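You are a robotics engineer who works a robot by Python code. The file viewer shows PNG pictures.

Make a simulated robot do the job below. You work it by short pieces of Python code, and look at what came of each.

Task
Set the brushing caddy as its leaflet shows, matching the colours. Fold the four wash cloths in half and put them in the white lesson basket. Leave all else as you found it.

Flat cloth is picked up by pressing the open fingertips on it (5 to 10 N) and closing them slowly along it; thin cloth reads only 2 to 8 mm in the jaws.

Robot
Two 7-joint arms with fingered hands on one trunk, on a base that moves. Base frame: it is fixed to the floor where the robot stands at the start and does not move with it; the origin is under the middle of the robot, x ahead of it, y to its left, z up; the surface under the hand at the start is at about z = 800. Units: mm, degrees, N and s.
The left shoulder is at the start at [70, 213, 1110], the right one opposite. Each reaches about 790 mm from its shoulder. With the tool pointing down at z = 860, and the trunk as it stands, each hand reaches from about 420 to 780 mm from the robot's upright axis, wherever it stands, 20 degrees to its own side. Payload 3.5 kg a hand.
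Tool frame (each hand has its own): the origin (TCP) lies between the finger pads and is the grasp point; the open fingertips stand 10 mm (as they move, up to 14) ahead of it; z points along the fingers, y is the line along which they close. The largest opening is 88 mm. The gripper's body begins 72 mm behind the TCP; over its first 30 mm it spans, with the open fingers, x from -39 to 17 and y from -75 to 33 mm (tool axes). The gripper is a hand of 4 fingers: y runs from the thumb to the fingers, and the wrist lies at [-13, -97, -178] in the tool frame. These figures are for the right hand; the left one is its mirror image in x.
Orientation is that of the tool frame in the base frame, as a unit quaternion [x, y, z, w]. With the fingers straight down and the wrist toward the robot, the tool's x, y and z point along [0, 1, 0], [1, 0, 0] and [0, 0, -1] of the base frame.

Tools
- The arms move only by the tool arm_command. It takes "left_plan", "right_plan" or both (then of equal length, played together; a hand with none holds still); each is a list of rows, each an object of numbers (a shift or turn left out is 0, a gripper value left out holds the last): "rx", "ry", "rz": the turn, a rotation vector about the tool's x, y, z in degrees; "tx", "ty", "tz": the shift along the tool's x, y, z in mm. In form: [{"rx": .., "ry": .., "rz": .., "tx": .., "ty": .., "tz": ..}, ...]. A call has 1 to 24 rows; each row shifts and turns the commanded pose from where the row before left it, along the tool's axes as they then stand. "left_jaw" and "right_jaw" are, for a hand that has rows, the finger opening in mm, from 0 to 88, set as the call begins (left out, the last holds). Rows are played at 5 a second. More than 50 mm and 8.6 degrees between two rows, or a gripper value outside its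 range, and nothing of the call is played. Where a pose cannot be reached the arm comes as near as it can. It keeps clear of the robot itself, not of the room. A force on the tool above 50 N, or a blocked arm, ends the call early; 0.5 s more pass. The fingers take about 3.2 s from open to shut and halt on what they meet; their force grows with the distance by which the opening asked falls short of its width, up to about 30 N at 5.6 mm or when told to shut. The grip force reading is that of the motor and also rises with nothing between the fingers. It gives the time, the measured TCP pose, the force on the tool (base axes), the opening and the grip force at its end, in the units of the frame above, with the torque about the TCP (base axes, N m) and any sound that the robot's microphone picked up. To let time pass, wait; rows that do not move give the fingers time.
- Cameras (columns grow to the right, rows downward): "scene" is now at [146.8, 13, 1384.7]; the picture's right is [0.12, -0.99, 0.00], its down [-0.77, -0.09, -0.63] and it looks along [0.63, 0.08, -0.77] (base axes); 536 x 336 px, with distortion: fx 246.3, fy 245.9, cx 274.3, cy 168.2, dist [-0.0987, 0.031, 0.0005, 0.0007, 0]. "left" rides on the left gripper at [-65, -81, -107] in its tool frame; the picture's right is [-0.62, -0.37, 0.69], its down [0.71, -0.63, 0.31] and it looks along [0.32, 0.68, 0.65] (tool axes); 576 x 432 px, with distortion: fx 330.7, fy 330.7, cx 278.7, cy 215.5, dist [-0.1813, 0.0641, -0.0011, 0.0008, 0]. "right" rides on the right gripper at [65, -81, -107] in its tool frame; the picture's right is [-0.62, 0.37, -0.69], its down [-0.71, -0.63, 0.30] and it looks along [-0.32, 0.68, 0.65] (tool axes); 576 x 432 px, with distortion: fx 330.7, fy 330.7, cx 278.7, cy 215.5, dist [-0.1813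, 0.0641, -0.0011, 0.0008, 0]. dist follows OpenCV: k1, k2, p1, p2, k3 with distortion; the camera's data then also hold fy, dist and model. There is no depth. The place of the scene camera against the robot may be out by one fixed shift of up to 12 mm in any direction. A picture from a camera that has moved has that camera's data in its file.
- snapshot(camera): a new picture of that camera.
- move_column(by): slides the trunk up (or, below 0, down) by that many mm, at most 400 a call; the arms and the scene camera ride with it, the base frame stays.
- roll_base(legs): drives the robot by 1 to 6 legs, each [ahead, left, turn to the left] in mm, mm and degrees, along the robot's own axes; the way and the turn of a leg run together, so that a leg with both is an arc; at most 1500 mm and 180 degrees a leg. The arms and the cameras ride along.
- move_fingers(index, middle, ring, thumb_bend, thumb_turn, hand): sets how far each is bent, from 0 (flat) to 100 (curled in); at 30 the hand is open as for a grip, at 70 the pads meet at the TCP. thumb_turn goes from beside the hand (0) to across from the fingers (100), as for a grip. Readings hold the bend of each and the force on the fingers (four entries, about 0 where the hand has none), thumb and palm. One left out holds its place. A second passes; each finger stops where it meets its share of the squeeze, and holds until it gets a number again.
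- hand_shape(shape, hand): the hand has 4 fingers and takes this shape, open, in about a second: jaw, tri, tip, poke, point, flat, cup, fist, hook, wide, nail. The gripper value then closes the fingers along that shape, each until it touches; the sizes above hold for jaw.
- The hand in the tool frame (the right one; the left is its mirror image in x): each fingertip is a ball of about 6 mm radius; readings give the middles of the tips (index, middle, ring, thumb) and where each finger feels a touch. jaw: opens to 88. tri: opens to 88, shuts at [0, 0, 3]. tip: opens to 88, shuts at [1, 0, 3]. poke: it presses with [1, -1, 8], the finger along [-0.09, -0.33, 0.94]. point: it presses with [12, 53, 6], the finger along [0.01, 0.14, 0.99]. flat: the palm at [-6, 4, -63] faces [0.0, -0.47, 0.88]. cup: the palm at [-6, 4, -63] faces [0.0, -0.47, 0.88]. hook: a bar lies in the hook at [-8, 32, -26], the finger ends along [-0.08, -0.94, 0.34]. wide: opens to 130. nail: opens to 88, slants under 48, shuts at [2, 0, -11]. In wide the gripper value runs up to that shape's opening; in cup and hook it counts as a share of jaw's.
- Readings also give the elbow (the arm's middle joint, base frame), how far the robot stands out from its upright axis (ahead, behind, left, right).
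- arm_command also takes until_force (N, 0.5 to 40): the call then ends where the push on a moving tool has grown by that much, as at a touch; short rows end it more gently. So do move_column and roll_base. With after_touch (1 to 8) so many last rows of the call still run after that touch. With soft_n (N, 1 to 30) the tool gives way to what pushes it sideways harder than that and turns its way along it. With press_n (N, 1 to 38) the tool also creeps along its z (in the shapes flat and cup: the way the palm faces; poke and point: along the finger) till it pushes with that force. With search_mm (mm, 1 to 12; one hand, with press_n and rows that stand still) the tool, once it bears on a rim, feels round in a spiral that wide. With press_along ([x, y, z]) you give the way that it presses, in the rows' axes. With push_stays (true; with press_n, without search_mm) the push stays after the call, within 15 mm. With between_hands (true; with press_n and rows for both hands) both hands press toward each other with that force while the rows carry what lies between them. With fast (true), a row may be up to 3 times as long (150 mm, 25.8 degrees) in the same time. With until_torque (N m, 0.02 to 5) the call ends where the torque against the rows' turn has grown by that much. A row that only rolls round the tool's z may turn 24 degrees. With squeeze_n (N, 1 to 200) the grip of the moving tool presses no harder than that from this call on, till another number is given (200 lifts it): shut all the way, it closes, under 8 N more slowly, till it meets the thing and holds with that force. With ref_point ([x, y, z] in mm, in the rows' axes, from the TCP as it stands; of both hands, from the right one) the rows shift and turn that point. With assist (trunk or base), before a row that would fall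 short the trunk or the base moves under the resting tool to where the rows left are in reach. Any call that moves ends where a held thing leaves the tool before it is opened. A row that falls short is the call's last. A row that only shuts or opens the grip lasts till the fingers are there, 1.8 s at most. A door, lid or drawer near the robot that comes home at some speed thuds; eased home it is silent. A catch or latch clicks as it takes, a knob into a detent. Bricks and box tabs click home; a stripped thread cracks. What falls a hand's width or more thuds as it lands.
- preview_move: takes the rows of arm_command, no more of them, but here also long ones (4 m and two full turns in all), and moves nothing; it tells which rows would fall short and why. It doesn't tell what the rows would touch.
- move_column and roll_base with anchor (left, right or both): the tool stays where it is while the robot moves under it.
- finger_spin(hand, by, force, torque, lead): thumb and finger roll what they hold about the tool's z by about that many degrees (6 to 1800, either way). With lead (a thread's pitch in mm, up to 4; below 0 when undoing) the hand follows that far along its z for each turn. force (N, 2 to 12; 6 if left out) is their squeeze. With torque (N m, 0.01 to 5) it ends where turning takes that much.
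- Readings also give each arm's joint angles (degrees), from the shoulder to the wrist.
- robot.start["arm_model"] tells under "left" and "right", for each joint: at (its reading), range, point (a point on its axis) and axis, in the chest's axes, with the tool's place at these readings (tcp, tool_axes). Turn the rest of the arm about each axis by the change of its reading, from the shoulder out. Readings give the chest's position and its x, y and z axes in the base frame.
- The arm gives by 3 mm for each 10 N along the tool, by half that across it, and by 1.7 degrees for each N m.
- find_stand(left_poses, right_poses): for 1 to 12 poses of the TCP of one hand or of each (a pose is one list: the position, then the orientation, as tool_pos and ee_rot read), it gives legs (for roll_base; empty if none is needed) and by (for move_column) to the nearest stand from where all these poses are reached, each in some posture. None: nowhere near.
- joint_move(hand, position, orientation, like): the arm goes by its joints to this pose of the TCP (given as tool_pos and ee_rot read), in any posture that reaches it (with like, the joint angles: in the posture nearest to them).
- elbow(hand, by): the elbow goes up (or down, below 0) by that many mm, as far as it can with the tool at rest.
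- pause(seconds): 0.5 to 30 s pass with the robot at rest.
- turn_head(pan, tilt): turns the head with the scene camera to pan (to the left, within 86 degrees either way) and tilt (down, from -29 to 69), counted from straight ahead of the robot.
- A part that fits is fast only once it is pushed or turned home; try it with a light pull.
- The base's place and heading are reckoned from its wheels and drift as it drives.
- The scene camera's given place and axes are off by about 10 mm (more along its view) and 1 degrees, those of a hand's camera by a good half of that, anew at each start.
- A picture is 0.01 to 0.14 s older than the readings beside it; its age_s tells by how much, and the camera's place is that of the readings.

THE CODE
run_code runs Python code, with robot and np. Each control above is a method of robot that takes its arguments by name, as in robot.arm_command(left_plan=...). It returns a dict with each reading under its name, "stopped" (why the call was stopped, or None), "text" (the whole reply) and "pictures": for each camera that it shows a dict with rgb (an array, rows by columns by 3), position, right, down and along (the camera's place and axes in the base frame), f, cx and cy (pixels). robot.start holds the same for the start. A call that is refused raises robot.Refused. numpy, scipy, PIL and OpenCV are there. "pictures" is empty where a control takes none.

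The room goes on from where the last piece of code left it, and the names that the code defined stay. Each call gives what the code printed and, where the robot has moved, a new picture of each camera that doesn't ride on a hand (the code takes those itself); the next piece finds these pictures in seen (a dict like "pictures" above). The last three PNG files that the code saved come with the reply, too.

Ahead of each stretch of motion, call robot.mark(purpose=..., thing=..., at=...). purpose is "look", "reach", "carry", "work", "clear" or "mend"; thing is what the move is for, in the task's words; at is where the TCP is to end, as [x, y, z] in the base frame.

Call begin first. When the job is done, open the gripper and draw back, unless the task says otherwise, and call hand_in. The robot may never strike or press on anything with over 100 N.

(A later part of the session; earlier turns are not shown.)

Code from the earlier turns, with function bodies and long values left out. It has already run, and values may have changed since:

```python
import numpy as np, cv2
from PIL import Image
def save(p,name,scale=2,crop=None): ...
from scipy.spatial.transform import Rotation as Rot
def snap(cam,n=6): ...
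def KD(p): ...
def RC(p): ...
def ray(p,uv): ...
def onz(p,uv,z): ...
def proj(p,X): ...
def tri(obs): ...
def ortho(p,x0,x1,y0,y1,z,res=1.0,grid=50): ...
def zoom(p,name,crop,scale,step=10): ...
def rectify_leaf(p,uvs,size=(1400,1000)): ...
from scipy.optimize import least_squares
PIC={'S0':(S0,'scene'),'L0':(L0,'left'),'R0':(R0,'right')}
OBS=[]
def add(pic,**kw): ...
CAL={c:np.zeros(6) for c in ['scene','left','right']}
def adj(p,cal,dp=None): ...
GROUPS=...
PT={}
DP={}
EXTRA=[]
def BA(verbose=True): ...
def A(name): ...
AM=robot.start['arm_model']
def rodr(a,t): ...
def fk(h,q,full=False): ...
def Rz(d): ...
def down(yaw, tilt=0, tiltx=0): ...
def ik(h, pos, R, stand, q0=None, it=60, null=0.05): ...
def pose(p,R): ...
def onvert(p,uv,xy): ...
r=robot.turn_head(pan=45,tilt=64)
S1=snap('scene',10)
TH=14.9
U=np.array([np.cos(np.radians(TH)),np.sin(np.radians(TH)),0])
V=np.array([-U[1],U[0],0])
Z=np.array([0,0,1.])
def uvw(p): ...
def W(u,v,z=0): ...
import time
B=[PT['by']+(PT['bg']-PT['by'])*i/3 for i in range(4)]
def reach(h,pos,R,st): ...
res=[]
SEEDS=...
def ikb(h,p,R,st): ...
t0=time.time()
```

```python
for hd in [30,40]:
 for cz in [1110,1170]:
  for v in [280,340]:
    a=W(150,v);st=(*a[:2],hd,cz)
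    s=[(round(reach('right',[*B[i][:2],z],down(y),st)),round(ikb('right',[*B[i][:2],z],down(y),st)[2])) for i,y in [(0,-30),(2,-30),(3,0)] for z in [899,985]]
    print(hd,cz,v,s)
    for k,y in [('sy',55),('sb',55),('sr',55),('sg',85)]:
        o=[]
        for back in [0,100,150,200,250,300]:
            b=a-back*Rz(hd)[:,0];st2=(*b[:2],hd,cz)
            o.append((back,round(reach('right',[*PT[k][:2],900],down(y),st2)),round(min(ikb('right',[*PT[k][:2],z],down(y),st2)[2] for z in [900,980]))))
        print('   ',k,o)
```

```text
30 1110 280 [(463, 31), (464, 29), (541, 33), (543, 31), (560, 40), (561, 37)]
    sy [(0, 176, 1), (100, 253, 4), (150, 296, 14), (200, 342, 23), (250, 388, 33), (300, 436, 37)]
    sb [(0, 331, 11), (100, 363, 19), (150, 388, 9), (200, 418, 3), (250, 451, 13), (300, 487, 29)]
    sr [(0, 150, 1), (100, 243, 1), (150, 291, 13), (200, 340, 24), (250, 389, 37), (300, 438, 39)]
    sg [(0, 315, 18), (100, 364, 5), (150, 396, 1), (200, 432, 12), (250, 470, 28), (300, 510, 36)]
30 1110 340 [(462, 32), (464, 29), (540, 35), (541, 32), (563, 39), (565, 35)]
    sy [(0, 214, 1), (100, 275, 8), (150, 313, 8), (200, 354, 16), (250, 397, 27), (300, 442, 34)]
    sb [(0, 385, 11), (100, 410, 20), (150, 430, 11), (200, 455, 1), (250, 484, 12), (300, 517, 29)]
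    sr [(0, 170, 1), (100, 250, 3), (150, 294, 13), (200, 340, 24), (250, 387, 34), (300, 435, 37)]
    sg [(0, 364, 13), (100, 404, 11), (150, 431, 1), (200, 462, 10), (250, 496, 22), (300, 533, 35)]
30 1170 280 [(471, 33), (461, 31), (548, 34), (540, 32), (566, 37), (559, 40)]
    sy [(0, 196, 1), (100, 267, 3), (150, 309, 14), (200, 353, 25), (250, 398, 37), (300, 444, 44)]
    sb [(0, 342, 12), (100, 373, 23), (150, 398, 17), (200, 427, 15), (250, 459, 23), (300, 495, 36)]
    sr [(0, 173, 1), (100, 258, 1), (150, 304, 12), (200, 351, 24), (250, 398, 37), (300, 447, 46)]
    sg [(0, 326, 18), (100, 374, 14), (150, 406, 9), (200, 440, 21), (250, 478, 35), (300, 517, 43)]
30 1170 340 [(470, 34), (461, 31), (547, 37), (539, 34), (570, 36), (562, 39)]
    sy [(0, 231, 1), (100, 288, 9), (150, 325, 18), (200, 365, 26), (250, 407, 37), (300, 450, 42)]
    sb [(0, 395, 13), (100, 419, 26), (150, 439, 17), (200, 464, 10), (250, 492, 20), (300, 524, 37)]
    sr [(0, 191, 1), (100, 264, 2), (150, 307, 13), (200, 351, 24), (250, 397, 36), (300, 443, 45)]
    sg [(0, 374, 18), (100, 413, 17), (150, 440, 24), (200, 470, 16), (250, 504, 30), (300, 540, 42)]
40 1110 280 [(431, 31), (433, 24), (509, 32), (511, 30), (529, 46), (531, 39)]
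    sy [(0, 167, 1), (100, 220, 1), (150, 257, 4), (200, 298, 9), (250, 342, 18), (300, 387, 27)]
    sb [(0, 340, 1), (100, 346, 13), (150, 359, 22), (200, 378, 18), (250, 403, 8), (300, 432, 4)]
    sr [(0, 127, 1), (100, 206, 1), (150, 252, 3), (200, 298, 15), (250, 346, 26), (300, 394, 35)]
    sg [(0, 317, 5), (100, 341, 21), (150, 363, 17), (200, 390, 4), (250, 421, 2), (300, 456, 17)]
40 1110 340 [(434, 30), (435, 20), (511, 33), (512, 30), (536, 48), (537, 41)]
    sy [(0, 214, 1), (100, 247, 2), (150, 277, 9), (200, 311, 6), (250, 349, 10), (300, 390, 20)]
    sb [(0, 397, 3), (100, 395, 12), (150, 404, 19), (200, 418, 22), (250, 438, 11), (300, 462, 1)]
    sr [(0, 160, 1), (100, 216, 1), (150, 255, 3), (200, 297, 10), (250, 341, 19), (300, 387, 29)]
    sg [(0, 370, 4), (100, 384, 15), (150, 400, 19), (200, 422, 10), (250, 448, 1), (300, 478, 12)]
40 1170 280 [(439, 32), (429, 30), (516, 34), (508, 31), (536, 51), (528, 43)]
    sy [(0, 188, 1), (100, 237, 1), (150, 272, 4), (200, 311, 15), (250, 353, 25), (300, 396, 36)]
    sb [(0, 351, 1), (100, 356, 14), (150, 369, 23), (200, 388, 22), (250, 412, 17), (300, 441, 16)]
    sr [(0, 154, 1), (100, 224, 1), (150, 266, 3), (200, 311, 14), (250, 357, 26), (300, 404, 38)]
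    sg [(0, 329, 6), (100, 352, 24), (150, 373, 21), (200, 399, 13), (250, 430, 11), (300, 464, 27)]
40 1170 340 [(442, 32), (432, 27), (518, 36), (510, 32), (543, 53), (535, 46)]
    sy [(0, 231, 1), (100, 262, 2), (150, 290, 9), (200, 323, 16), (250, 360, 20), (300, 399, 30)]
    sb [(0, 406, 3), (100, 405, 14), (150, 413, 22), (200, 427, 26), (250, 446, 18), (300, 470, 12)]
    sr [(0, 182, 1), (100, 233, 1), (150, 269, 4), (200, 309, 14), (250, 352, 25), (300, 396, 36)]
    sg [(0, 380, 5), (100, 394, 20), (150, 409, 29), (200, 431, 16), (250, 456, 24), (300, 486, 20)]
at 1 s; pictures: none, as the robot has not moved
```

```python
from scipy.interpolate import CubicSpline, PchipInterpolator
from scipy.spatial.transform import Slerp
ST={}
def upd(r,show=True):
    for k,v in r.items():
        if k not in('pictures','text'): ST[k]=v
    if show:
        print('t',r.get('time'),'stopped',r.get('stopped'),'base',r.get('robot x, y, heading'),'chest z',r.get('chest position',[0,0,0])[2])
        for h in (['right','left'] if show is True else [show]):
            print(' ',h,r[h+'_tool_pos'],'F',r[h+'_contact_force'],'open',r[h+'_opening'],'grip',r[h+'_grasp_force'],'ff',r[h+'_finger forces'],'q',r[h+'_joint angles'])
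        known=('time','left_','right_','trunk travel','robot x','stands out','chest ','head pan')
        ex=[l for l in r['text'].split('\n') if l.strip() and not l.startswith(known)]
        if ex: print('  >>',' | '.join(ex))
    return r
def cur(h): return np.array(ST[h+'_tool_pos'],float),Rot.from_quat(ST[h+'_ee_rot']).as_matrix()
def stand():
    b=ST['robot x, y, heading'];return (b[0],b[1],b[2],ST['chest position'][2])
def torows(poses):
    rows=[]
    for (p0,R0),(p1,R1) in zip(poses[:-1],poses[1:]):
        t=R0.T@(p1-p0);rv=np.degrees(Rot.from_matrix(R0.T@R1).as_rotvec())
        rows.append(dict(tx=float(t[0]),ty=float(t[1]),tz=float(t[2]),rx=float(rv[0]),ry=float(rv[1]),rz=float(rv[2])))
    return rows
def curve(h,wps,start=None,rad=30):
    # polyline through waypoints (p,R) with rounded corners, densely sampled
    P=[start or cur(h)]
    for p,R in wps: P.append((np.array(p,float),P[-1][1] if R is None else R))
    def mix(a,b,t): return (a[0]+(b[0]-a[0])*t, a[1]@Rot.from_rotvec(Rot.from_matrix(a[1].T@b[1]).as_rotvec()*t).as_matrix())
    out=[P[0]];last=P[0]
    for i in range(1,len(P)):
        if i<len(P)-1:
            l0=np.linalg.norm(P[i][0]-P[i-1][0])+1e-6;l1=np.linalg.norm(P[i+1][0]-P[i][0])+1e-6
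            r_=rad[i-1] if isinstance(rad,(list,tuple)) else rad
            a=mix(P[i],P[i-1],min(.45,r_/l0));b=mix(P[i],P[i+1],min(.45,r_/l1))
            out+=[mix(last,a,t) for t in np.linspace(0,1,30)[1:]]
            out+=[mix(mix(a,P[i],t),mix(P[i],b,t),t) for t in np.linspace(0,1,15)[1:]];last=b
        else: out+=[mix(last,P[i],t) for t in np.linspace(0,1,30)[1:]]
    return out,mix
def sample(h,wps,step=36,n=None,start=None,rad=30,astep=7.0,ease=True):
    out,mix=curve(h,wps,start,rad)
    d=[max(np.linalg.norm(b[0]-a[0])/step,np.degrees(Rot.from_matrix(a[1].T@b[1]).magnitude())/astep,1e-9) for a,b in zip(out[:-1],out[1:])]
    s=np.r_[0,np.cumsum(d)]
    if n is None: n=int(np.ceil(s[-1]+(1.3 if ease else 0)))
    n=max(n,1);w=np.ones(n)
    if ease and n>=2:
        w[0]=.55;w[-1]=.35
        if n>=4:w[-2]=.8
    T=np.r_[0,np.cumsum(w)]/w.sum()*s[-1];ps=[]
    for t in T:
        i=min(np.searchsorted(s,t,side='right')-1,len(d)-1);ps.append(mix(out[i],out[i+1],min(1,(t-s[i])/d[i])))
    return ps
def go(h,wps,jaw=None,step=36,n=None,rad=30,still=0,check=True,ease=True,**kw):
    ps=sample(h,wps,step,n,rad=rad,ease=ease);rows=torows(ps)+[{'tz':0}]*still
    assert len(rows)<=24,len(rows)
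    if check:
        pv=robot.preview_move(**{h+'_plan':rows})
        if check=='only': print(len(rows),pv['text']);return pv
        if not pv_ok(pv): print('PREVIEW',pv['text']);raise RuntimeError('preview')
    a={h+'_plan':rows}
    if jaw is not None:a[h+'_jaw']=jaw
    r=upd(robot.arm_command(**a,**kw),h)
    p,R=cur(h);print('  rows',len(rows),'miss',(p-ps[-1][0]).round(1),round(np.degrees(Rot.from_matrix(R.T@ps[-1][1]).magnitude()),2))
    return r
def drive(x,y,hd,**kw):
    b=ST['robot x, y, heading'];d=Rz(b[2]).T[:2,:2]@(np.array([x,y])-np.array(b[:2]));th=np.radians(hd-b[2])
    if abs(th)>1e-4:
        Vm=np.array([[np.sin(th),-(1-np.cos(th))],[1-np.cos(th),np.sin(th)]])/th;d=np.linalg.solve(Vm,d)
    return upd(robot.roll_base(legs=[[float(d[0]),float(d[1]),float(np.degrees(th))]],**kw))
upd(r,False)
SA=W(150,280)[:2];H30=Rz(30)[:2,0]
robot.mark(purpose='reach',thing='yellow toothbrush',at=[764,271,899])
r=upd(robot.move_column(by=60),'right')
r=drive(*(SA-70*H30),30)
r=upd(robot.turn_head(pan=-28,tilt=48),False)
go('right',[([*B[0][:2],1000],down(-30))],check='only')
```

```text
t 2.8 stopped None base [1.8, -0.7, 0.1] chest z 1169.3
  right [560.5, -55.8, 1103.0] F [-0.3, 0.0, -0.2] open 87.7 grip 0.2 ff [0.0, 0.1, 0.0, 0.1, 0.0, 0.0] q [140.6, 8.8, 51.2, 93.2, 53.1, -11.6, -6.8]
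t 5.4 stopped None base [14.8, 280.6, 29.1] chest z 1169.6
  right [527.3, 502.4, 1104.1] F [0.1, 0.0, 0.1] open 87.7 grip 0.0 ff [0.0, 0.0, 0.0, 0.0, 0.1, 0.0] q [140.8, 8.9, 51.3, 93.3, 53.2, -11.6, -6.8]
  left [265.1, 779.6, 1132.8] F [0.0, 0.0, 0.1] open 87.6 grip 0.0 ff [0.0, 0.0, 0.0, 0.0, 0.0, 0.1] q [156.5, 60.4, 52.0, 114.7, 73.8, -8.2, -39.6]
11 every row is in reach
right fingertips at the last pose, as now bent (base frame): [[808.0, 250.0, 998.0], [802.0, 237.0, 997.0], [795.0, 225.0, 1000.0], [720.0, 295.0, 999.0]]
at 7 s; pictures: scene
```

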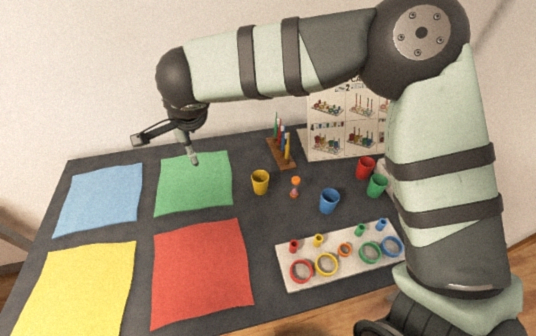

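```python
STN={'S0':0,'S1':0,'L0':0,'R0':0};SOFF={0:np.zeros(3)};SC={0:np.zeros(2)};SID=[0]
def newstand():
    k=SID[0]+1;SC[k]=np.array(ST['robot x, y, heading'][:2],float)
    pr=SOFF[k-1];c=SC[k];w=Rz(pr[2])[:2,:2]@(c-SC[k-1])+SC[k-1]+pr[:2]
    SOFF[k]=np.r_[w-c,pr[2]];SID[0]=k
def o2w(p,k=None,so=None):
    k=SID[0] if k is None else k;so=SOFF[k] if so is None else so;c=np.r_[SC[k],0]
    return Rz(so[2])@(np.array(p,float)-c)+c+np.r_[so[:2],0]
def w2o(p,k=None):
    k=SID[0] if k is None else k;so=SOFF[k];c=np.r_[SC[k],0]
    return Rz(-so[2])@(np.array(p,float)-c-np.r_[so[:2],0])+c
def adjs(q,k,so):
    q=dict(q);q['position']=o2w(q['position'],k,so)
    for a in('right','down','along'):q[a]=Rz(so[2])@q[a]
    return q
def A(name): return adjs(adj(PIC[name][0],CAL[PIC[name][1]],DP.get(name)),STN[name],SOFF[STN[name]])
def Ao(name): return adj(PIC[name][0],CAL[PIC[name][1]],DP.get(name))
TOOL={}
def shot(name,cam,n=8):
    p=snap(cam,n);PIC[name]=(p,cam);STN[name]=SID[0]
    if cam!='scene':TOOL[name]=cur(cam)
    return p
def BA(verbose=True,show=None):
    names=sorted({o[1] for o in OBS}); pics=sorted({o[0] for o in OBS}); cams=['scene','left','right']
    sts=sorted({STN[p] for p in pics}-{0})
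    x0=[CAL[c] for c in cams]+[DP.get(p,np.zeros(6)) for p in pics]+[SOFF[k] for k in sts]
    for n in names:
        if n not in PT:
            ob=[(A(o[0]),o[2]) for o in OBS if o[1]==n]
            PT[n]=tri(ob)[0] if len(ob)>1 else onz(ob[0][0],ob[0][1],840)
        x0.append(PT[n])
    x0=np.concatenate(x0)
    byp={p:[o for o in OBS if o[0]==p] for p in pics}
    uvs={p:np.array([o[2] for o in byp[p]]) for p in pics};sg={p:np.array([o[3] for o in byp[p]])[:,None] for p in pics}
    def un(x):
        cal={c:x[6*i:6*i+6] for i,c in enumerate(cams)};k=18
        dp={p:x[k+6*i:k+6*i+6] for i,p in enumerate(pics)};k+=6*len(pics)
        so={s:x[k+3*i:k+3*i+3] for i,s in enumerate(sts)};so[0]=np.zeros(3);k+=3*len(sts)
        return cal,dp,so,{n:x[k+3*i:k+3*i+3] for i,n in enumerate(names)}
    def f(x,det=False):
        cal,dp,so,pt=un(x);r=[];dd=[]
        for p in pics:
            q=adjs(adj(PIC[p][0],cal[PIC[p][1]],dp[p]),STN[p],so[STN[p]])
            e=proj(q,[pt[o[1]] for o in byp[p]])-uvs[p]
            r.append((e/sg[p]).ravel())
            if det: dd+=[(p,o[1],w.round(1).tolist()) for o,w in zip(byp[p],e)]
            s=[.7]*3+[.1]*3 if PIC[p][1]=='scene' else [1.5]*3+[.25]*3
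            r.append(dp[p]/np.array(s))
        for c in cams: r.append(cal[c]/(np.array([8,8,10,.7,.7,.7]) if c=='scene' else np.array([3,3,4,.4,.4,.4])))
        for k in sts: r.append(so[k]/np.array([30,30,2.]))
        for g,l in GROUPS.items():
            z=np.array([pt[n][2] for n in l if n in pt])
            if len(z)>1:r.append((z-z.mean())/0.5)
        for e in EXTRA: r.append(np.atleast_1d(e(pt,cal)))
        return dd if det else np.concatenate(r)
    s=least_squares(f,x0,loss='soft_l1',f_scale=2,max_nfev=25)
    cal,dp,so,pt=un(s.x);CAL.update(cal);DP.update(dp);PT.update(pt);SOFF.update(so)
    if verbose:
        print('cost',round(s.cost,1),{c:CAL[c].round(2).tolist() for c in cams})
        print('stand',SID[0],SOFF[SID[0]].round(2),{p:DP[p].round(2).tolist() for p in pics if STN[p]==SID[0]})
        print({n:PT[n].round(1).tolist() for n in (show or names)})
        print([d for d in f(s.x,True) if np.abs(d[2]).max()>1.1])
def overlay(name,fn,crop,scale,pts=None,step=10):
    im=zoom(PIC[name][0],None,crop,scale,step);q=A(name)
    for k,P in (pts or PT).items():
        uv=proj(q,P)
        for j,w in enumerate(uv):
            c=(int((w[0]-crop[0]+.5)*scale),int((w[1]-crop[1]+.5)*scale))
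            if abs(c[0])<5000 and abs(c[1])<5000:
                cv2.circle(im,c,2 if len(uv)==1 else 1,(255,0,255),-1)
                if len(uv)==1:cv2.putText(im,k,(c[0]+5,c[1]-5),0,0.45,(255,0,255),1)
    if fn:Image.fromarray(im).save(fn)
    return im
newstand()
S2=shot('S2','scene');R2=shot('R2','right')
overlay('S2','a.png',(205,100,345,215),9)
overlay('S2','b.png',(265,205,415,300),9)
overlay('R2','c.png',(0,0,576,432),2,step=20)
```

```text
at 7 s; pictures: a.png, b.png, c.png
```

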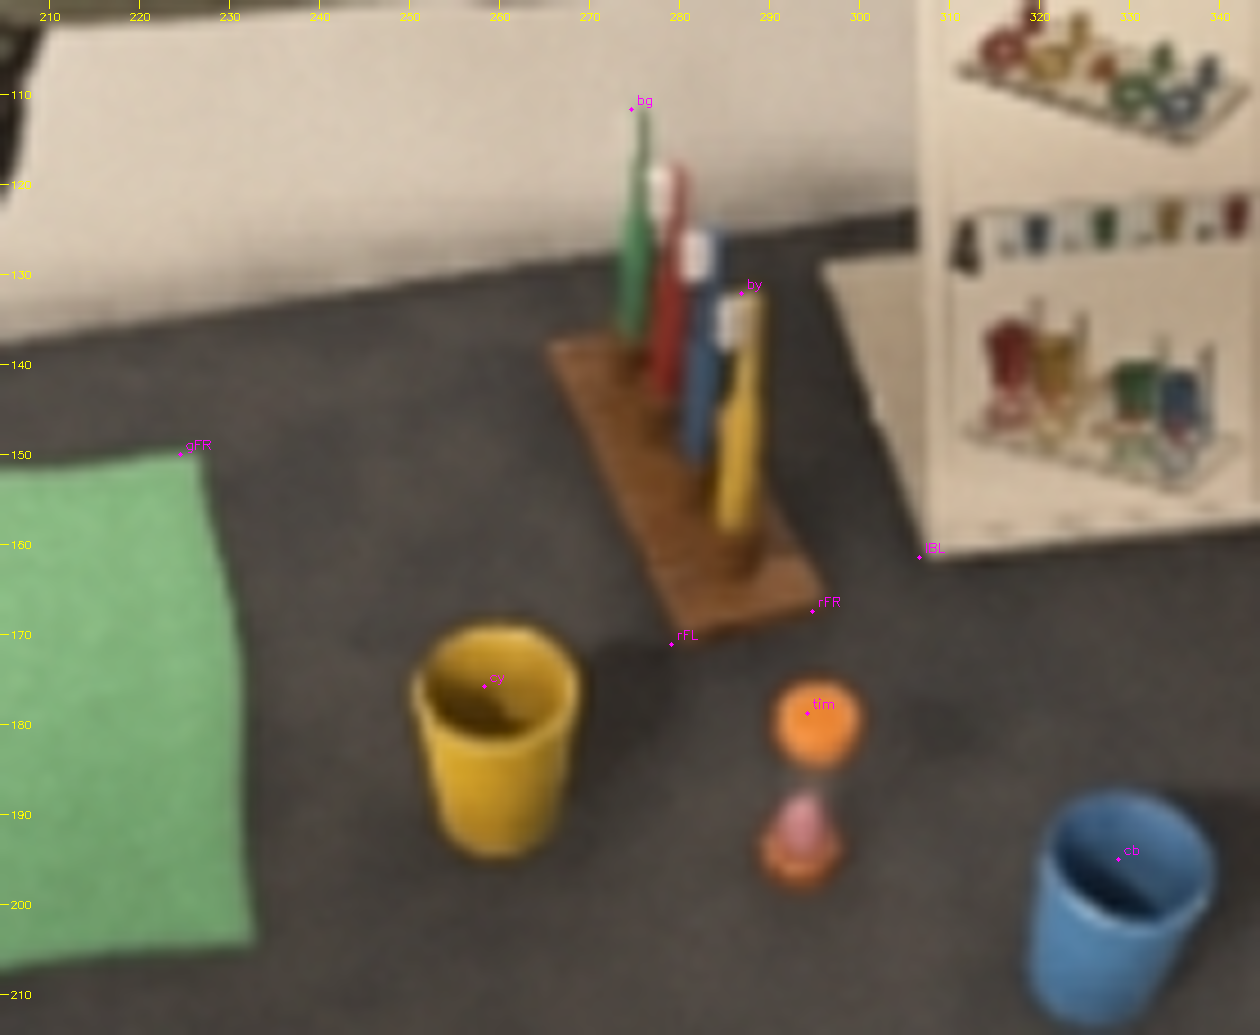

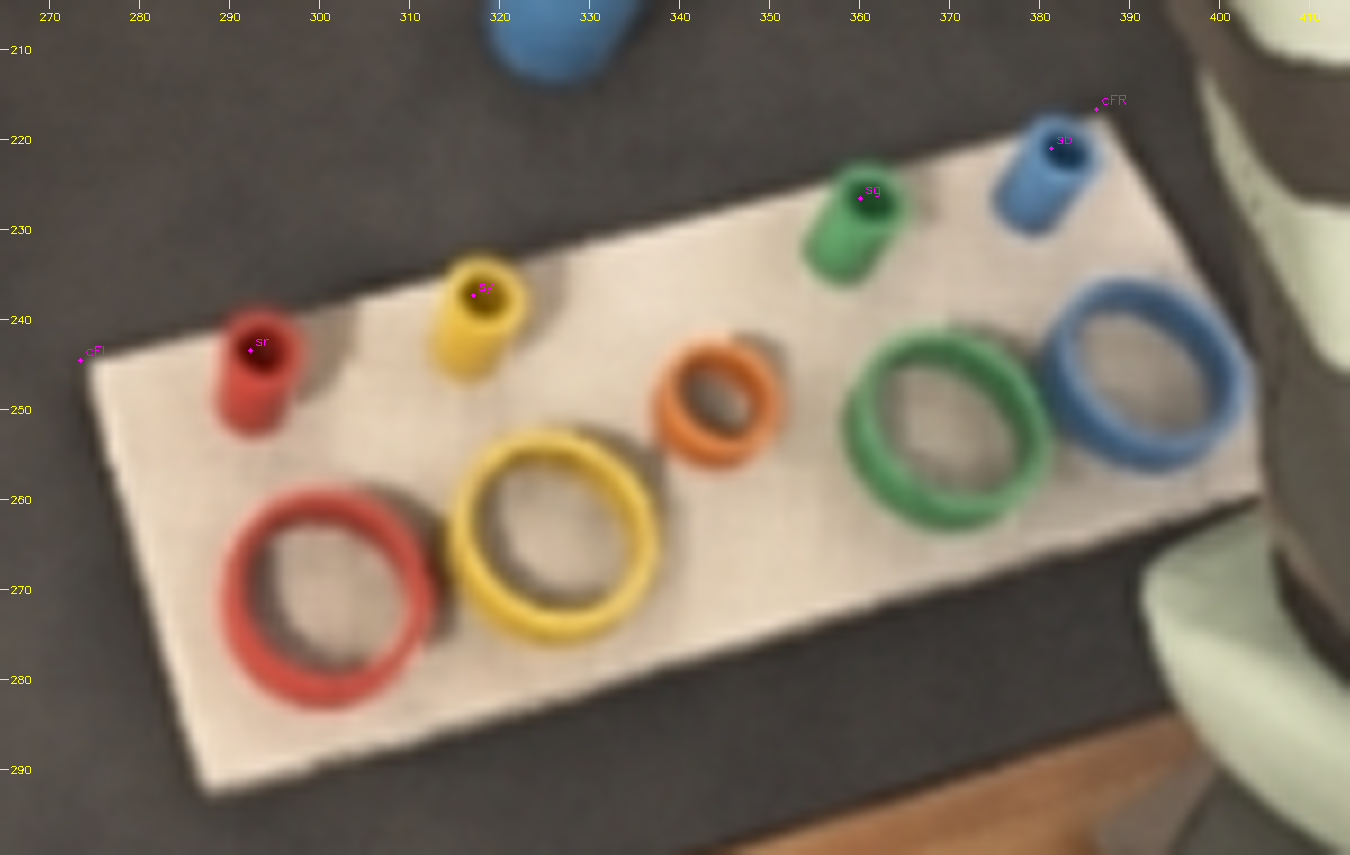

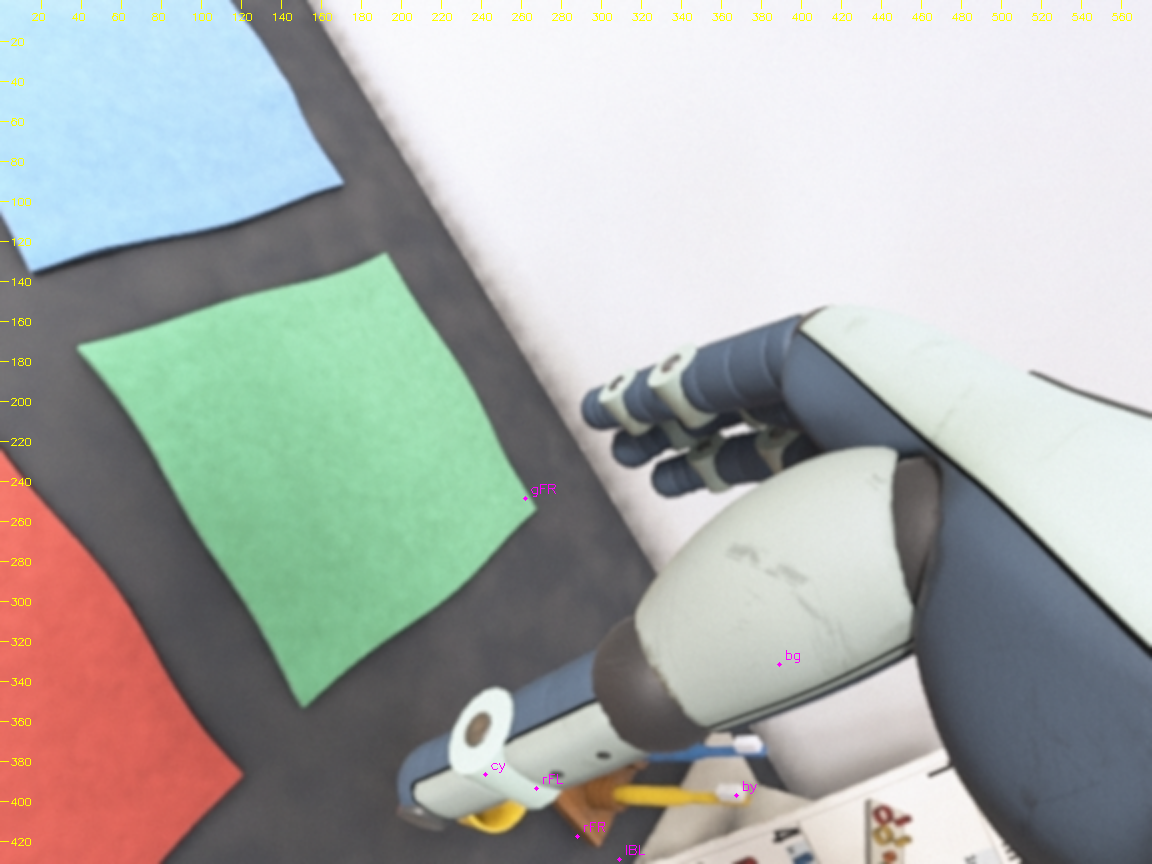

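```python
add('S2',sr=(293.5,243.4),sy=(318.3,237.4),sg=(361.3,226.6),sb=(382.5,221.3),cFL=(274,244.6),cFR=(387.4,217.2),cy=(259.6,175.8),tim=(295.3,178.8),cb=(330,195),lBL=(307.6,161.7),rFR=(296,168,1),rFL=(280.3,171.8,1),by=(288.4,132,.8),bg=(276,111.5,.8),bb=(283.8,125,.8),br=(280,117.6,.8),gFR=(226.3,149.5),gNR=(233,204.6))
add('L0',bb=(265.8,94,1),br=(251.8,92.2,1),gNR=(329,310.5,1),RFR=(354.5,329.5,1))
add('R2',gFR=(267.3,253.7),gNR=(150.7,353.5),RFR=(121.3,386.7),rFR=(299,422.5,1))
GROUPS['brush']=['by','bb','br','bg'];GROUPS['table']=['lBL','rFR','rFL'];GROUPS['cl']=['gFR','gNR','RFR']
def tipsov(name,h,crop,scale,fn,tips=None):
    p=PIC[name][0];q=adj(p,CAL[h]);im=zoom(p,None,crop,scale)
    tp,tR=TOOL[name]
    for t in (tips or ST[h+'_fingertips']):
        X=tp+tR@np.array(t);w=proj(q,X)[0];d=np.linalg.norm(X-q['position'])
        cv2.circle(im,(int((w[0]-crop[0]+.5)*scale),int((w[1]-crop[1]+.5)*scale)),int(6/d*330*scale),(255,0,255),1)
    Image.fromarray(im).save(fn)
BA()
tipsov('R2','right',(180,170,400,432),5,'a.png')
L2=shot('L2','left');tipsov('L2','left',(180,160,400,422),5,'b.png')
overlay('L2','c.png',(0,0,576,432),2,step=20)
```

```text
cost 24.8 {'scene': [-8.9, -6.21, -19.76, 0.14, -1.17, 0.24], 'left': [0.15, -0.5, -2.83, 0.12, 0.19, 0.23], 'right': [0.18, 1.53, 5.41, -0.46, 0.34, -0.6]}
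stand 1 [-0.76  1.67  0.24] {'R2': [-0.09, 0.09, -0.63, 0.27, 0.11, -0.05], 'S2': [0.02, -0.02, 0.02, -0.01, -0.01, 0.01]}
{'RFR': [533.4, 427.7, 800.3], 'bb': [801.8, 286.1, 951.4], 'bg': [876.2, 313.0, 951.4], 'br': [840.1, 299.4, 951.4], 'by': [764.8, 272.1, 951.4], 'cFL': [440.4, 309.6, 815.3], 'cFR': [535.0, -40.0, 815.3], 'cb': [576.9, 145.6, 868.7], 'cg': [642.3, -24.4, 868.7], 'cr': [721.2, -1.3, 868.7], 'cy': [645.9, 360.6, 868.7], 'gFR': [829.1, 502.5, 800.3], 'gNR': [579.6, 445.8, 800.2], 'lBL': [778.8, 188.6, 799.8], 'rFL': [726.9, 292.0, 800.0], 'rFR': [747.7, 234.4, 800.1], 'sb': [499.5, -1.9, 851.3], 'sg': [481.2, 65.3, 851.2], 'sr': [428.4, 259.6, 851.2], 'sy': [446.9, 191.5, 851.2], 'tim': [626.5, 248.9, 881.3]}
[('R2', 'rFR', [-3.1, -0.0])]
at 7 s; pictures: a.png, b.png, c.png
```

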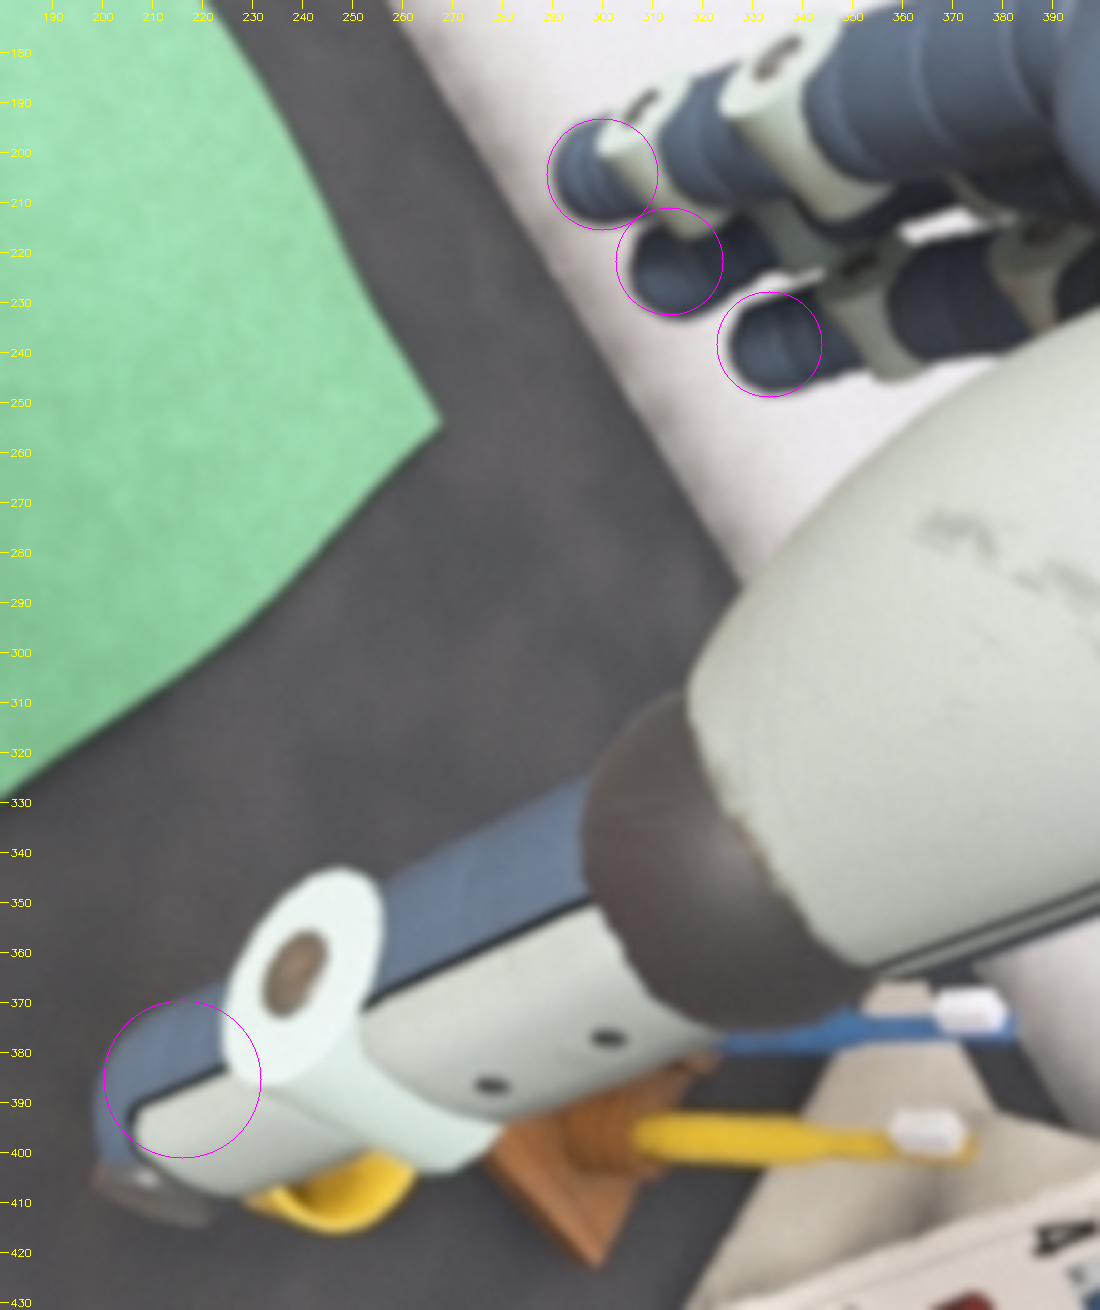

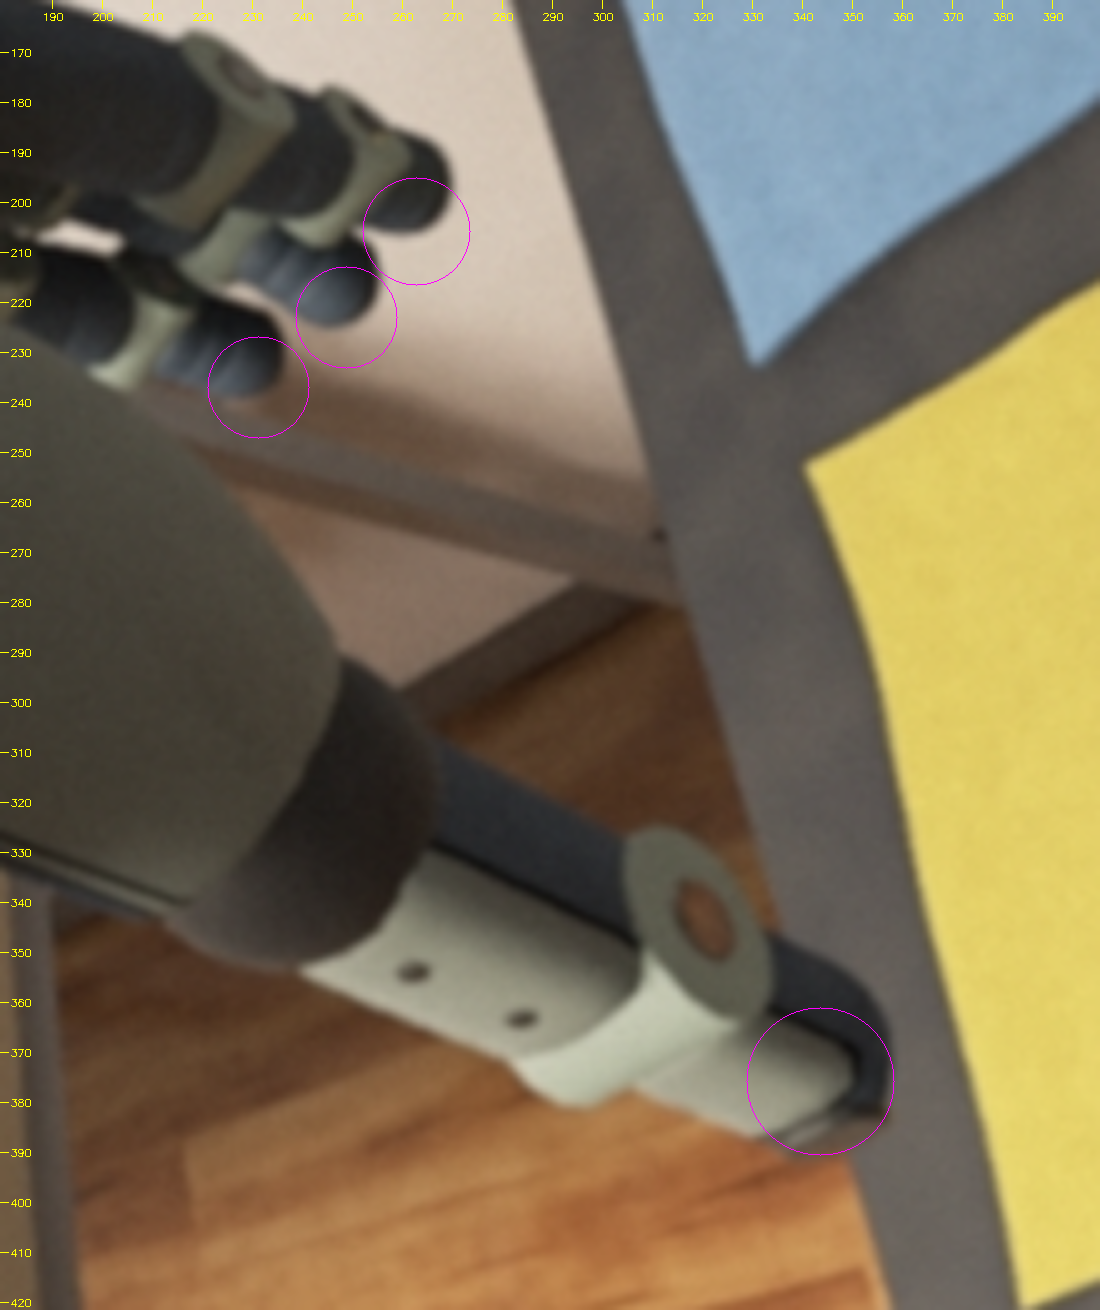

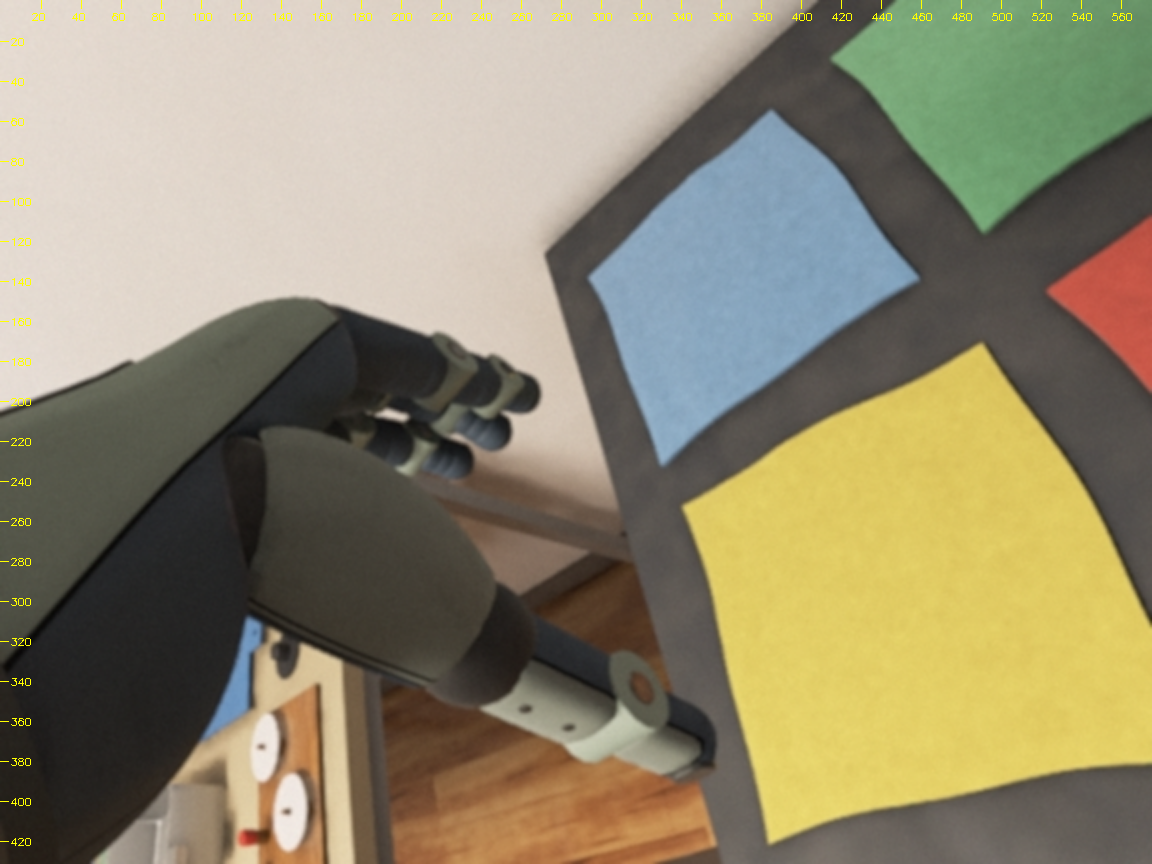

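```python
def tipres(name,h,uvs,sig):
    p=PIC[name][0];tp,tR=TOOL[name];X=np.array([tp+tR@np.array(t) for t in ST[h+'_fingertips']]);uvs=np.array(uvs);sig=np.array(sig)[:,None]
    return lambda pt,cal: ((proj(adj(p,cal[h]),X)-uvs)/sig).ravel()
EXTRA.append(tipres('R2','right',[(300.5,204.3),(315.3,223),(335,238.6),(214,386)],[1,1,1,2.5]))
EXTRA.append(tipres('L2','left',[(259.5,196),(245.5,215),(226.5,229.7),(342,370)],[1,1,1,2.5]))
add('L2',BFL=(293,137.5,1),BFR=(385.3,53.5,1),BNR=(459.5,138,1),BNL=(330.3,233,1),YFL=(340.2,252.2,1),YFR=(491,170,1),YNL=(383.3,422,1),gFL=(414,28.5,1),gNL=(491,116.5,1),RFL=(522,145,1))
add('R2',BFR=(171,91,1),BNR=(14.5,135.5,1),gFL=(192.5,125,1),gNL=(38,172.5,1))
add('S1',BNR=(216.2,45.7,1),BNL=(163,27.5,1),BFR=(252,10.3,1),YFL=(155.7,33.8,1),YFR=(206.3,58.3,1),gNL=(228.3,50.3,1),gFL=(267,15,1),RFL=(219,61.3,1),RFR=(284,87.8,1),gNR=(290,77.7,1),RNR=(241,148,1),RNL=(170.3,113.3,1))
for k in ['BFL','YNL','RNR','RNL']:
    o=[o for o in OBS if o[1]==k][0];PT[k]=onz(A(o[0]),o[2],802)
GROUPS['cl']=['gFR','gNR','RFR','BFL','BFR','BNR','BNL','YFL','YFR','YNL','gFL','gNL','RFL','RNR','RNL']
BA()
def D(yaw,tilt=0,tiltx=0): return down(yaw-SOFF[SID[0]][2],tilt,tiltx)
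def over(P,R,z,off=(-2,0,0)):
    # TCP (odometry frame) that puts the tool point off over world point P
    p=w2o(P)-R@np.array(off,float);p[2]=z;return p
R=D(-33);tgt=over(PT['by'],R,978)
robot.mark(purpose='reach',thing='yellow toothbrush',at=[*tgt[:2],899])
go('right',[(tgt+[-15,15,50],R),(tgt,R)],jaw=36)
shot('R3','right');overlay('R3','a.png',(0,0,576,432),2,step=20);overlay('R3','b.png',(130,170,370,380),5,pts={k:PT[k] for k in ['by','bb','br','bg','rFL','rFR','lBL']})
print(ST['right_fingertips'])
```

```text
cost 31.5 {'scene': [-9.5, -5.08, -18.31, 0.19, -1.14, 0.38], 'left': [1.57, 3.53, 0.81, 0.28, 0.1, 0.43], 'right': [0.44, 1.41, 6.98, -0.46, 0.59, -0.47]}
stand 1 [-1.58  2.81  0.25] {'L2': [0.04, 0.23, 0.05, 0.02, 0.02, 0.12], 'R2': [-0.2, 0.11, -0.95, 0.29, 0.15, -0.09], 'S2': [0.03, -0.07, -0.0, -0.03, -0.01, -0.01]}
{'BFL': [677.4, 1055.9, 796.7], 'BFR': [751.2, 815.6, 796.7], 'BNL': [431.8, 981.8, 796.7], 'BNR': [507.5, 742.8, 796.7], 'RFL': [461.2, 672.3, 796.7], 'RFR': [532.6, 428.7, 796.7], 'RNL': [215.5, 600.8, 796.7], 'RNR': [286.2, 358.5, 796.7], 'YFL': [392.6, 965.9, 796.7], 'YFR': [442.3, 717.3, 796.7], 'YNL': [141.0, 918.9, 796.7], 'bb': [802.7, 288.5, 947.3], 'bg': [877.2, 315.7, 947.3], 'br': [841.0, 302.0, 947.3], 'by': [765.7, 274.5, 947.3], 'cFL': [440.0, 310.9, 811.4], 'cFR': [535.5, -39.6, 811.5], 'cb': [577.5, 146.9, 864.5], 'cg': [643.8, -23.7, 864.5], 'cr': [723.0, -0.2, 864.5], 'cy': [645.8, 362.6, 864.5], 'gFL': [770.7, 750.5, 796.7], 'gFR': [828.2, 504.6, 796.7], 'gNL': [521.4, 693.6, 796.7], 'gNR': [578.9, 447.1, 796.7], 'lBL': [778.6, 190.4, 796.7], 'rFL': [726.1, 293.6, 796.9], 'rFR': [747.4, 236.1, 797.1], 'sb': [499.9, -1.4, 847.4], 'sg': [481.5, 66.1, 847.3], 'sr': [428.1, 260.9, 847.3], 'sy': [446.9, 192.8, 847.3], 'tim':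 [626.8, 250.7, 877.2]}
[('R2', 'rFR', [-3.2, -0.1])]
Traceback (most recent call last):
  File "code15", line 20, in <module>
    go('right',[(tgt+[-15,15,50],R),(tgt,R)],jaw=36)
    ~~^^^^^^^^^^^^^^^^^^^^^^^^^^^^^^^^^^^^^^^^^^^^^^
  File "code12", line 59, in go
    if not pv_ok(pv): print('PREVIEW',pv['text']);raise RuntimeError('preview')
           ^^^^^
NameError: name 'pv_ok' is not defined
at 7 s; pictures: scene
```

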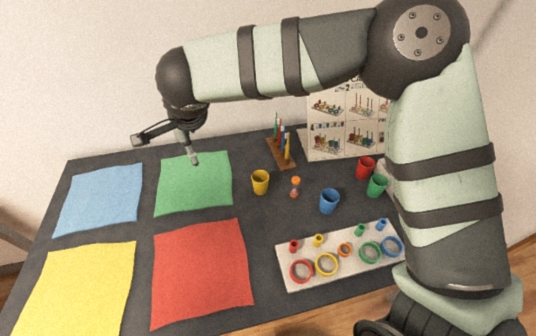

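```python
def pv_ok(pv): return 'every row is in reach' in pv['text']
go('right',[(tgt+[-15,15,50],R),(tgt,R)],jaw=36)
shot('R3','right');overlay('R3','a.png',(0,0,576,432),2,step=20);overlay('R3','b.png',(130,170,370,380),5,pts={k:PT[k] for k in ['by','bb','br','bg','rFL','rFR','lBL']})
print(ST['right_fingertips'])
```

```text
t 10.8 stopped None base [14.8, 280.6, 29.1] chest z 1169.3
  right [768.3, 269.1, 978.4] F [-0.2, -0.1, -0.2] open 35.0 grip 0.0 ff [0.0, 0.0, 0.0, 0.0, 0.0, 0.0] q [111.7, 12.5, 24.0, 46.7, 60.7, -19.0, 7.9]
  >> right joints allow a turn about the tool's z of: [10.0, -110.0]
  rows 12 miss [-0.  -0.9  0.4] 0.32
[[4.9, 23.8, 4.4], [-8.6, 23.9, 2.9], [-22.3, 24.0, -0.4], [-0.3, -24.2, 1.7]]
at 11 s; pictures: scene, a.png, b.png
```

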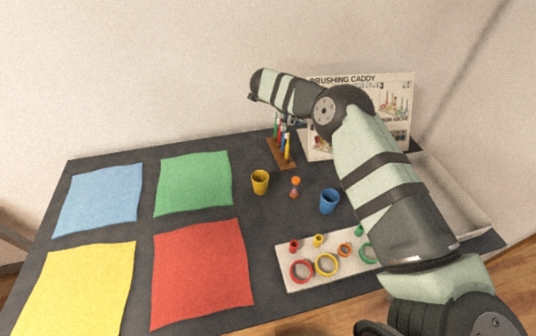

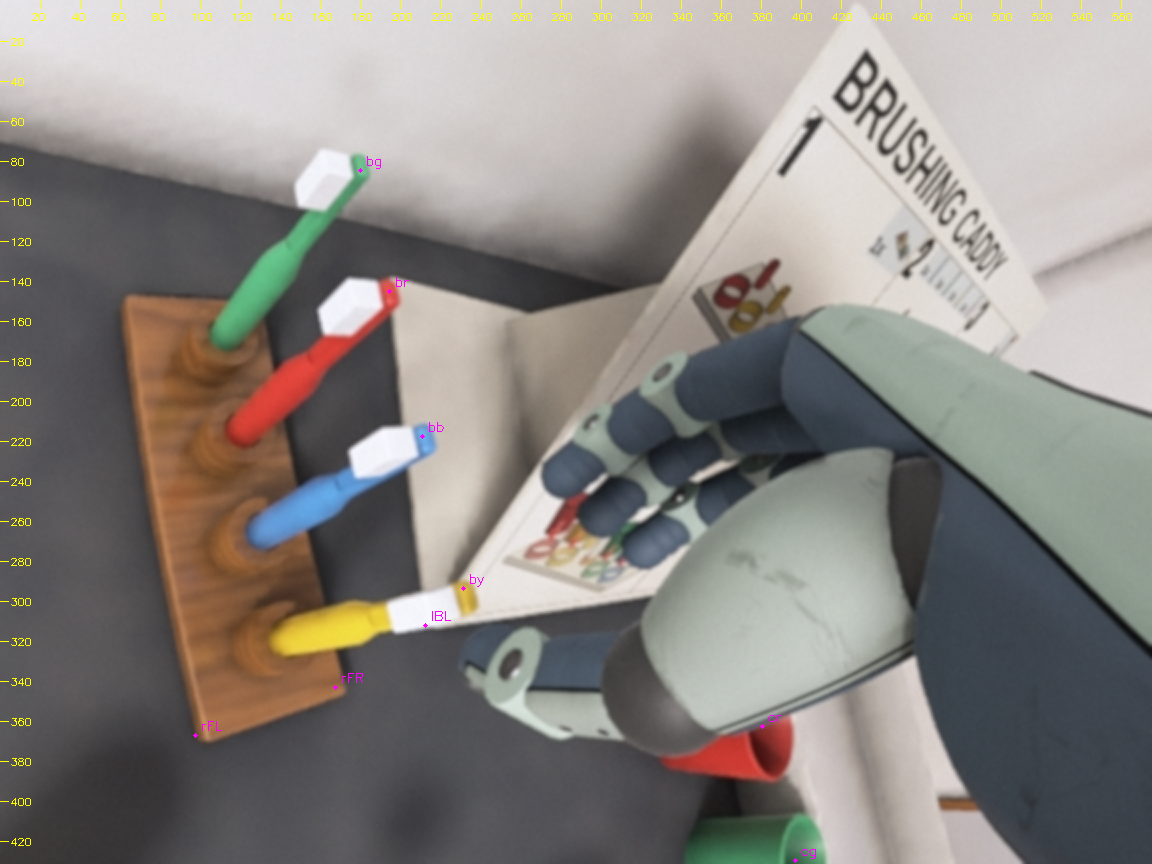

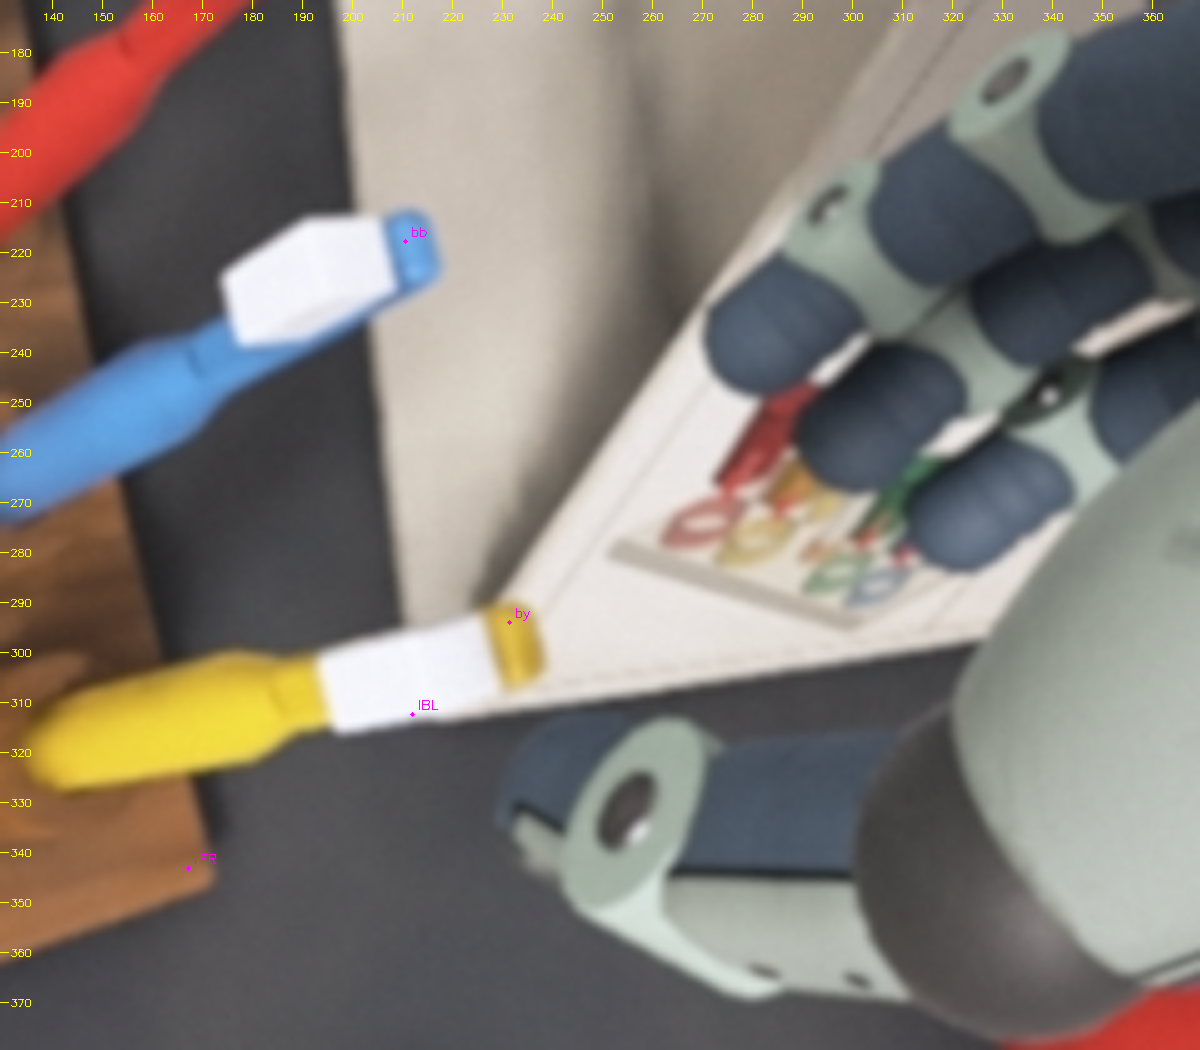

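```python
add('R3',by=(233,298.3,1),bb=(212.3,218.5,1),br=(194.5,144.5,1),bg=(179.5,81.5,1),rFL=(104,370.5,1.5),rFR=(172,345.5,1.5))
BA(show=['by','bb','br','bg','rFL','lBL','gFR','sy'])
def circ(c,r,n=40,z=None):
    t=np.linspace(0,2*np.pi,n,endpoint=False);c=np.array(c,float)
    return np.stack([c[0]+r*np.cos(t),c[1]+r*np.sin(t),np.full(n,c[2] if z is None else z)],1)
pts={}
for k in ['by','bb','br','bg']:
    pts[k]=np.array([[*PT[k][:2],z] for z in range(810,955,10)])
    pts[k+'c']=circ(PT[k],6,z=890);pts[k+'d']=circ(PT[k],6,z=840)
overlay('R3','a.png',(60,60,260,380),4,pts=pts)
overlay('R2','b.png',(270,350,400,430),9,pts=pts)
overlay('L0','c.png',(225,80,380,180),8,pts=pts)
```

```text
cost 34.6 {'scene': [-9.76, -4.75, -17.62, 0.17, -1.17, 0.39], 'left': [1.39, 3.7, 0.61, 0.22, 0.04, 0.47], 'right': [1.14, 1.04, 6.64, -0.35, 0.82, -0.55]}
stand 1 [-1.51  2.44  0.23] {'L2': [-0.0, 0.18, -0.04, 0.01, 0.05, 0.1], 'R2': [-0.1, -0.17, -0.6, 0.2, 0.06, -0.1], 'R3': [0.18, 0.33, -0.38, 0.2, 0.02, -0.07], 'S2': [-0.02, -0.07, -0.03, -0.03, 0.0, -0.0]}
{'by': [763.7, 274.1, 947.4], 'bb': [802.4, 288.0, 947.2], 'br': [841.6, 302.0, 947.2], 'bg': [879.3, 316.2, 947.1], 'rFL': [723.6, 291.6, 799.6], 'lBL': [776.0, 189.8, 799.3], 'gFR': [826.3, 503.0, 798.0], 'sy': [446.3, 192.4, 848.5]}
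[('R2', 'rFR', [-2.8, 0.1])]
at 11 s; pictures: a.png, b.png, c.png
```

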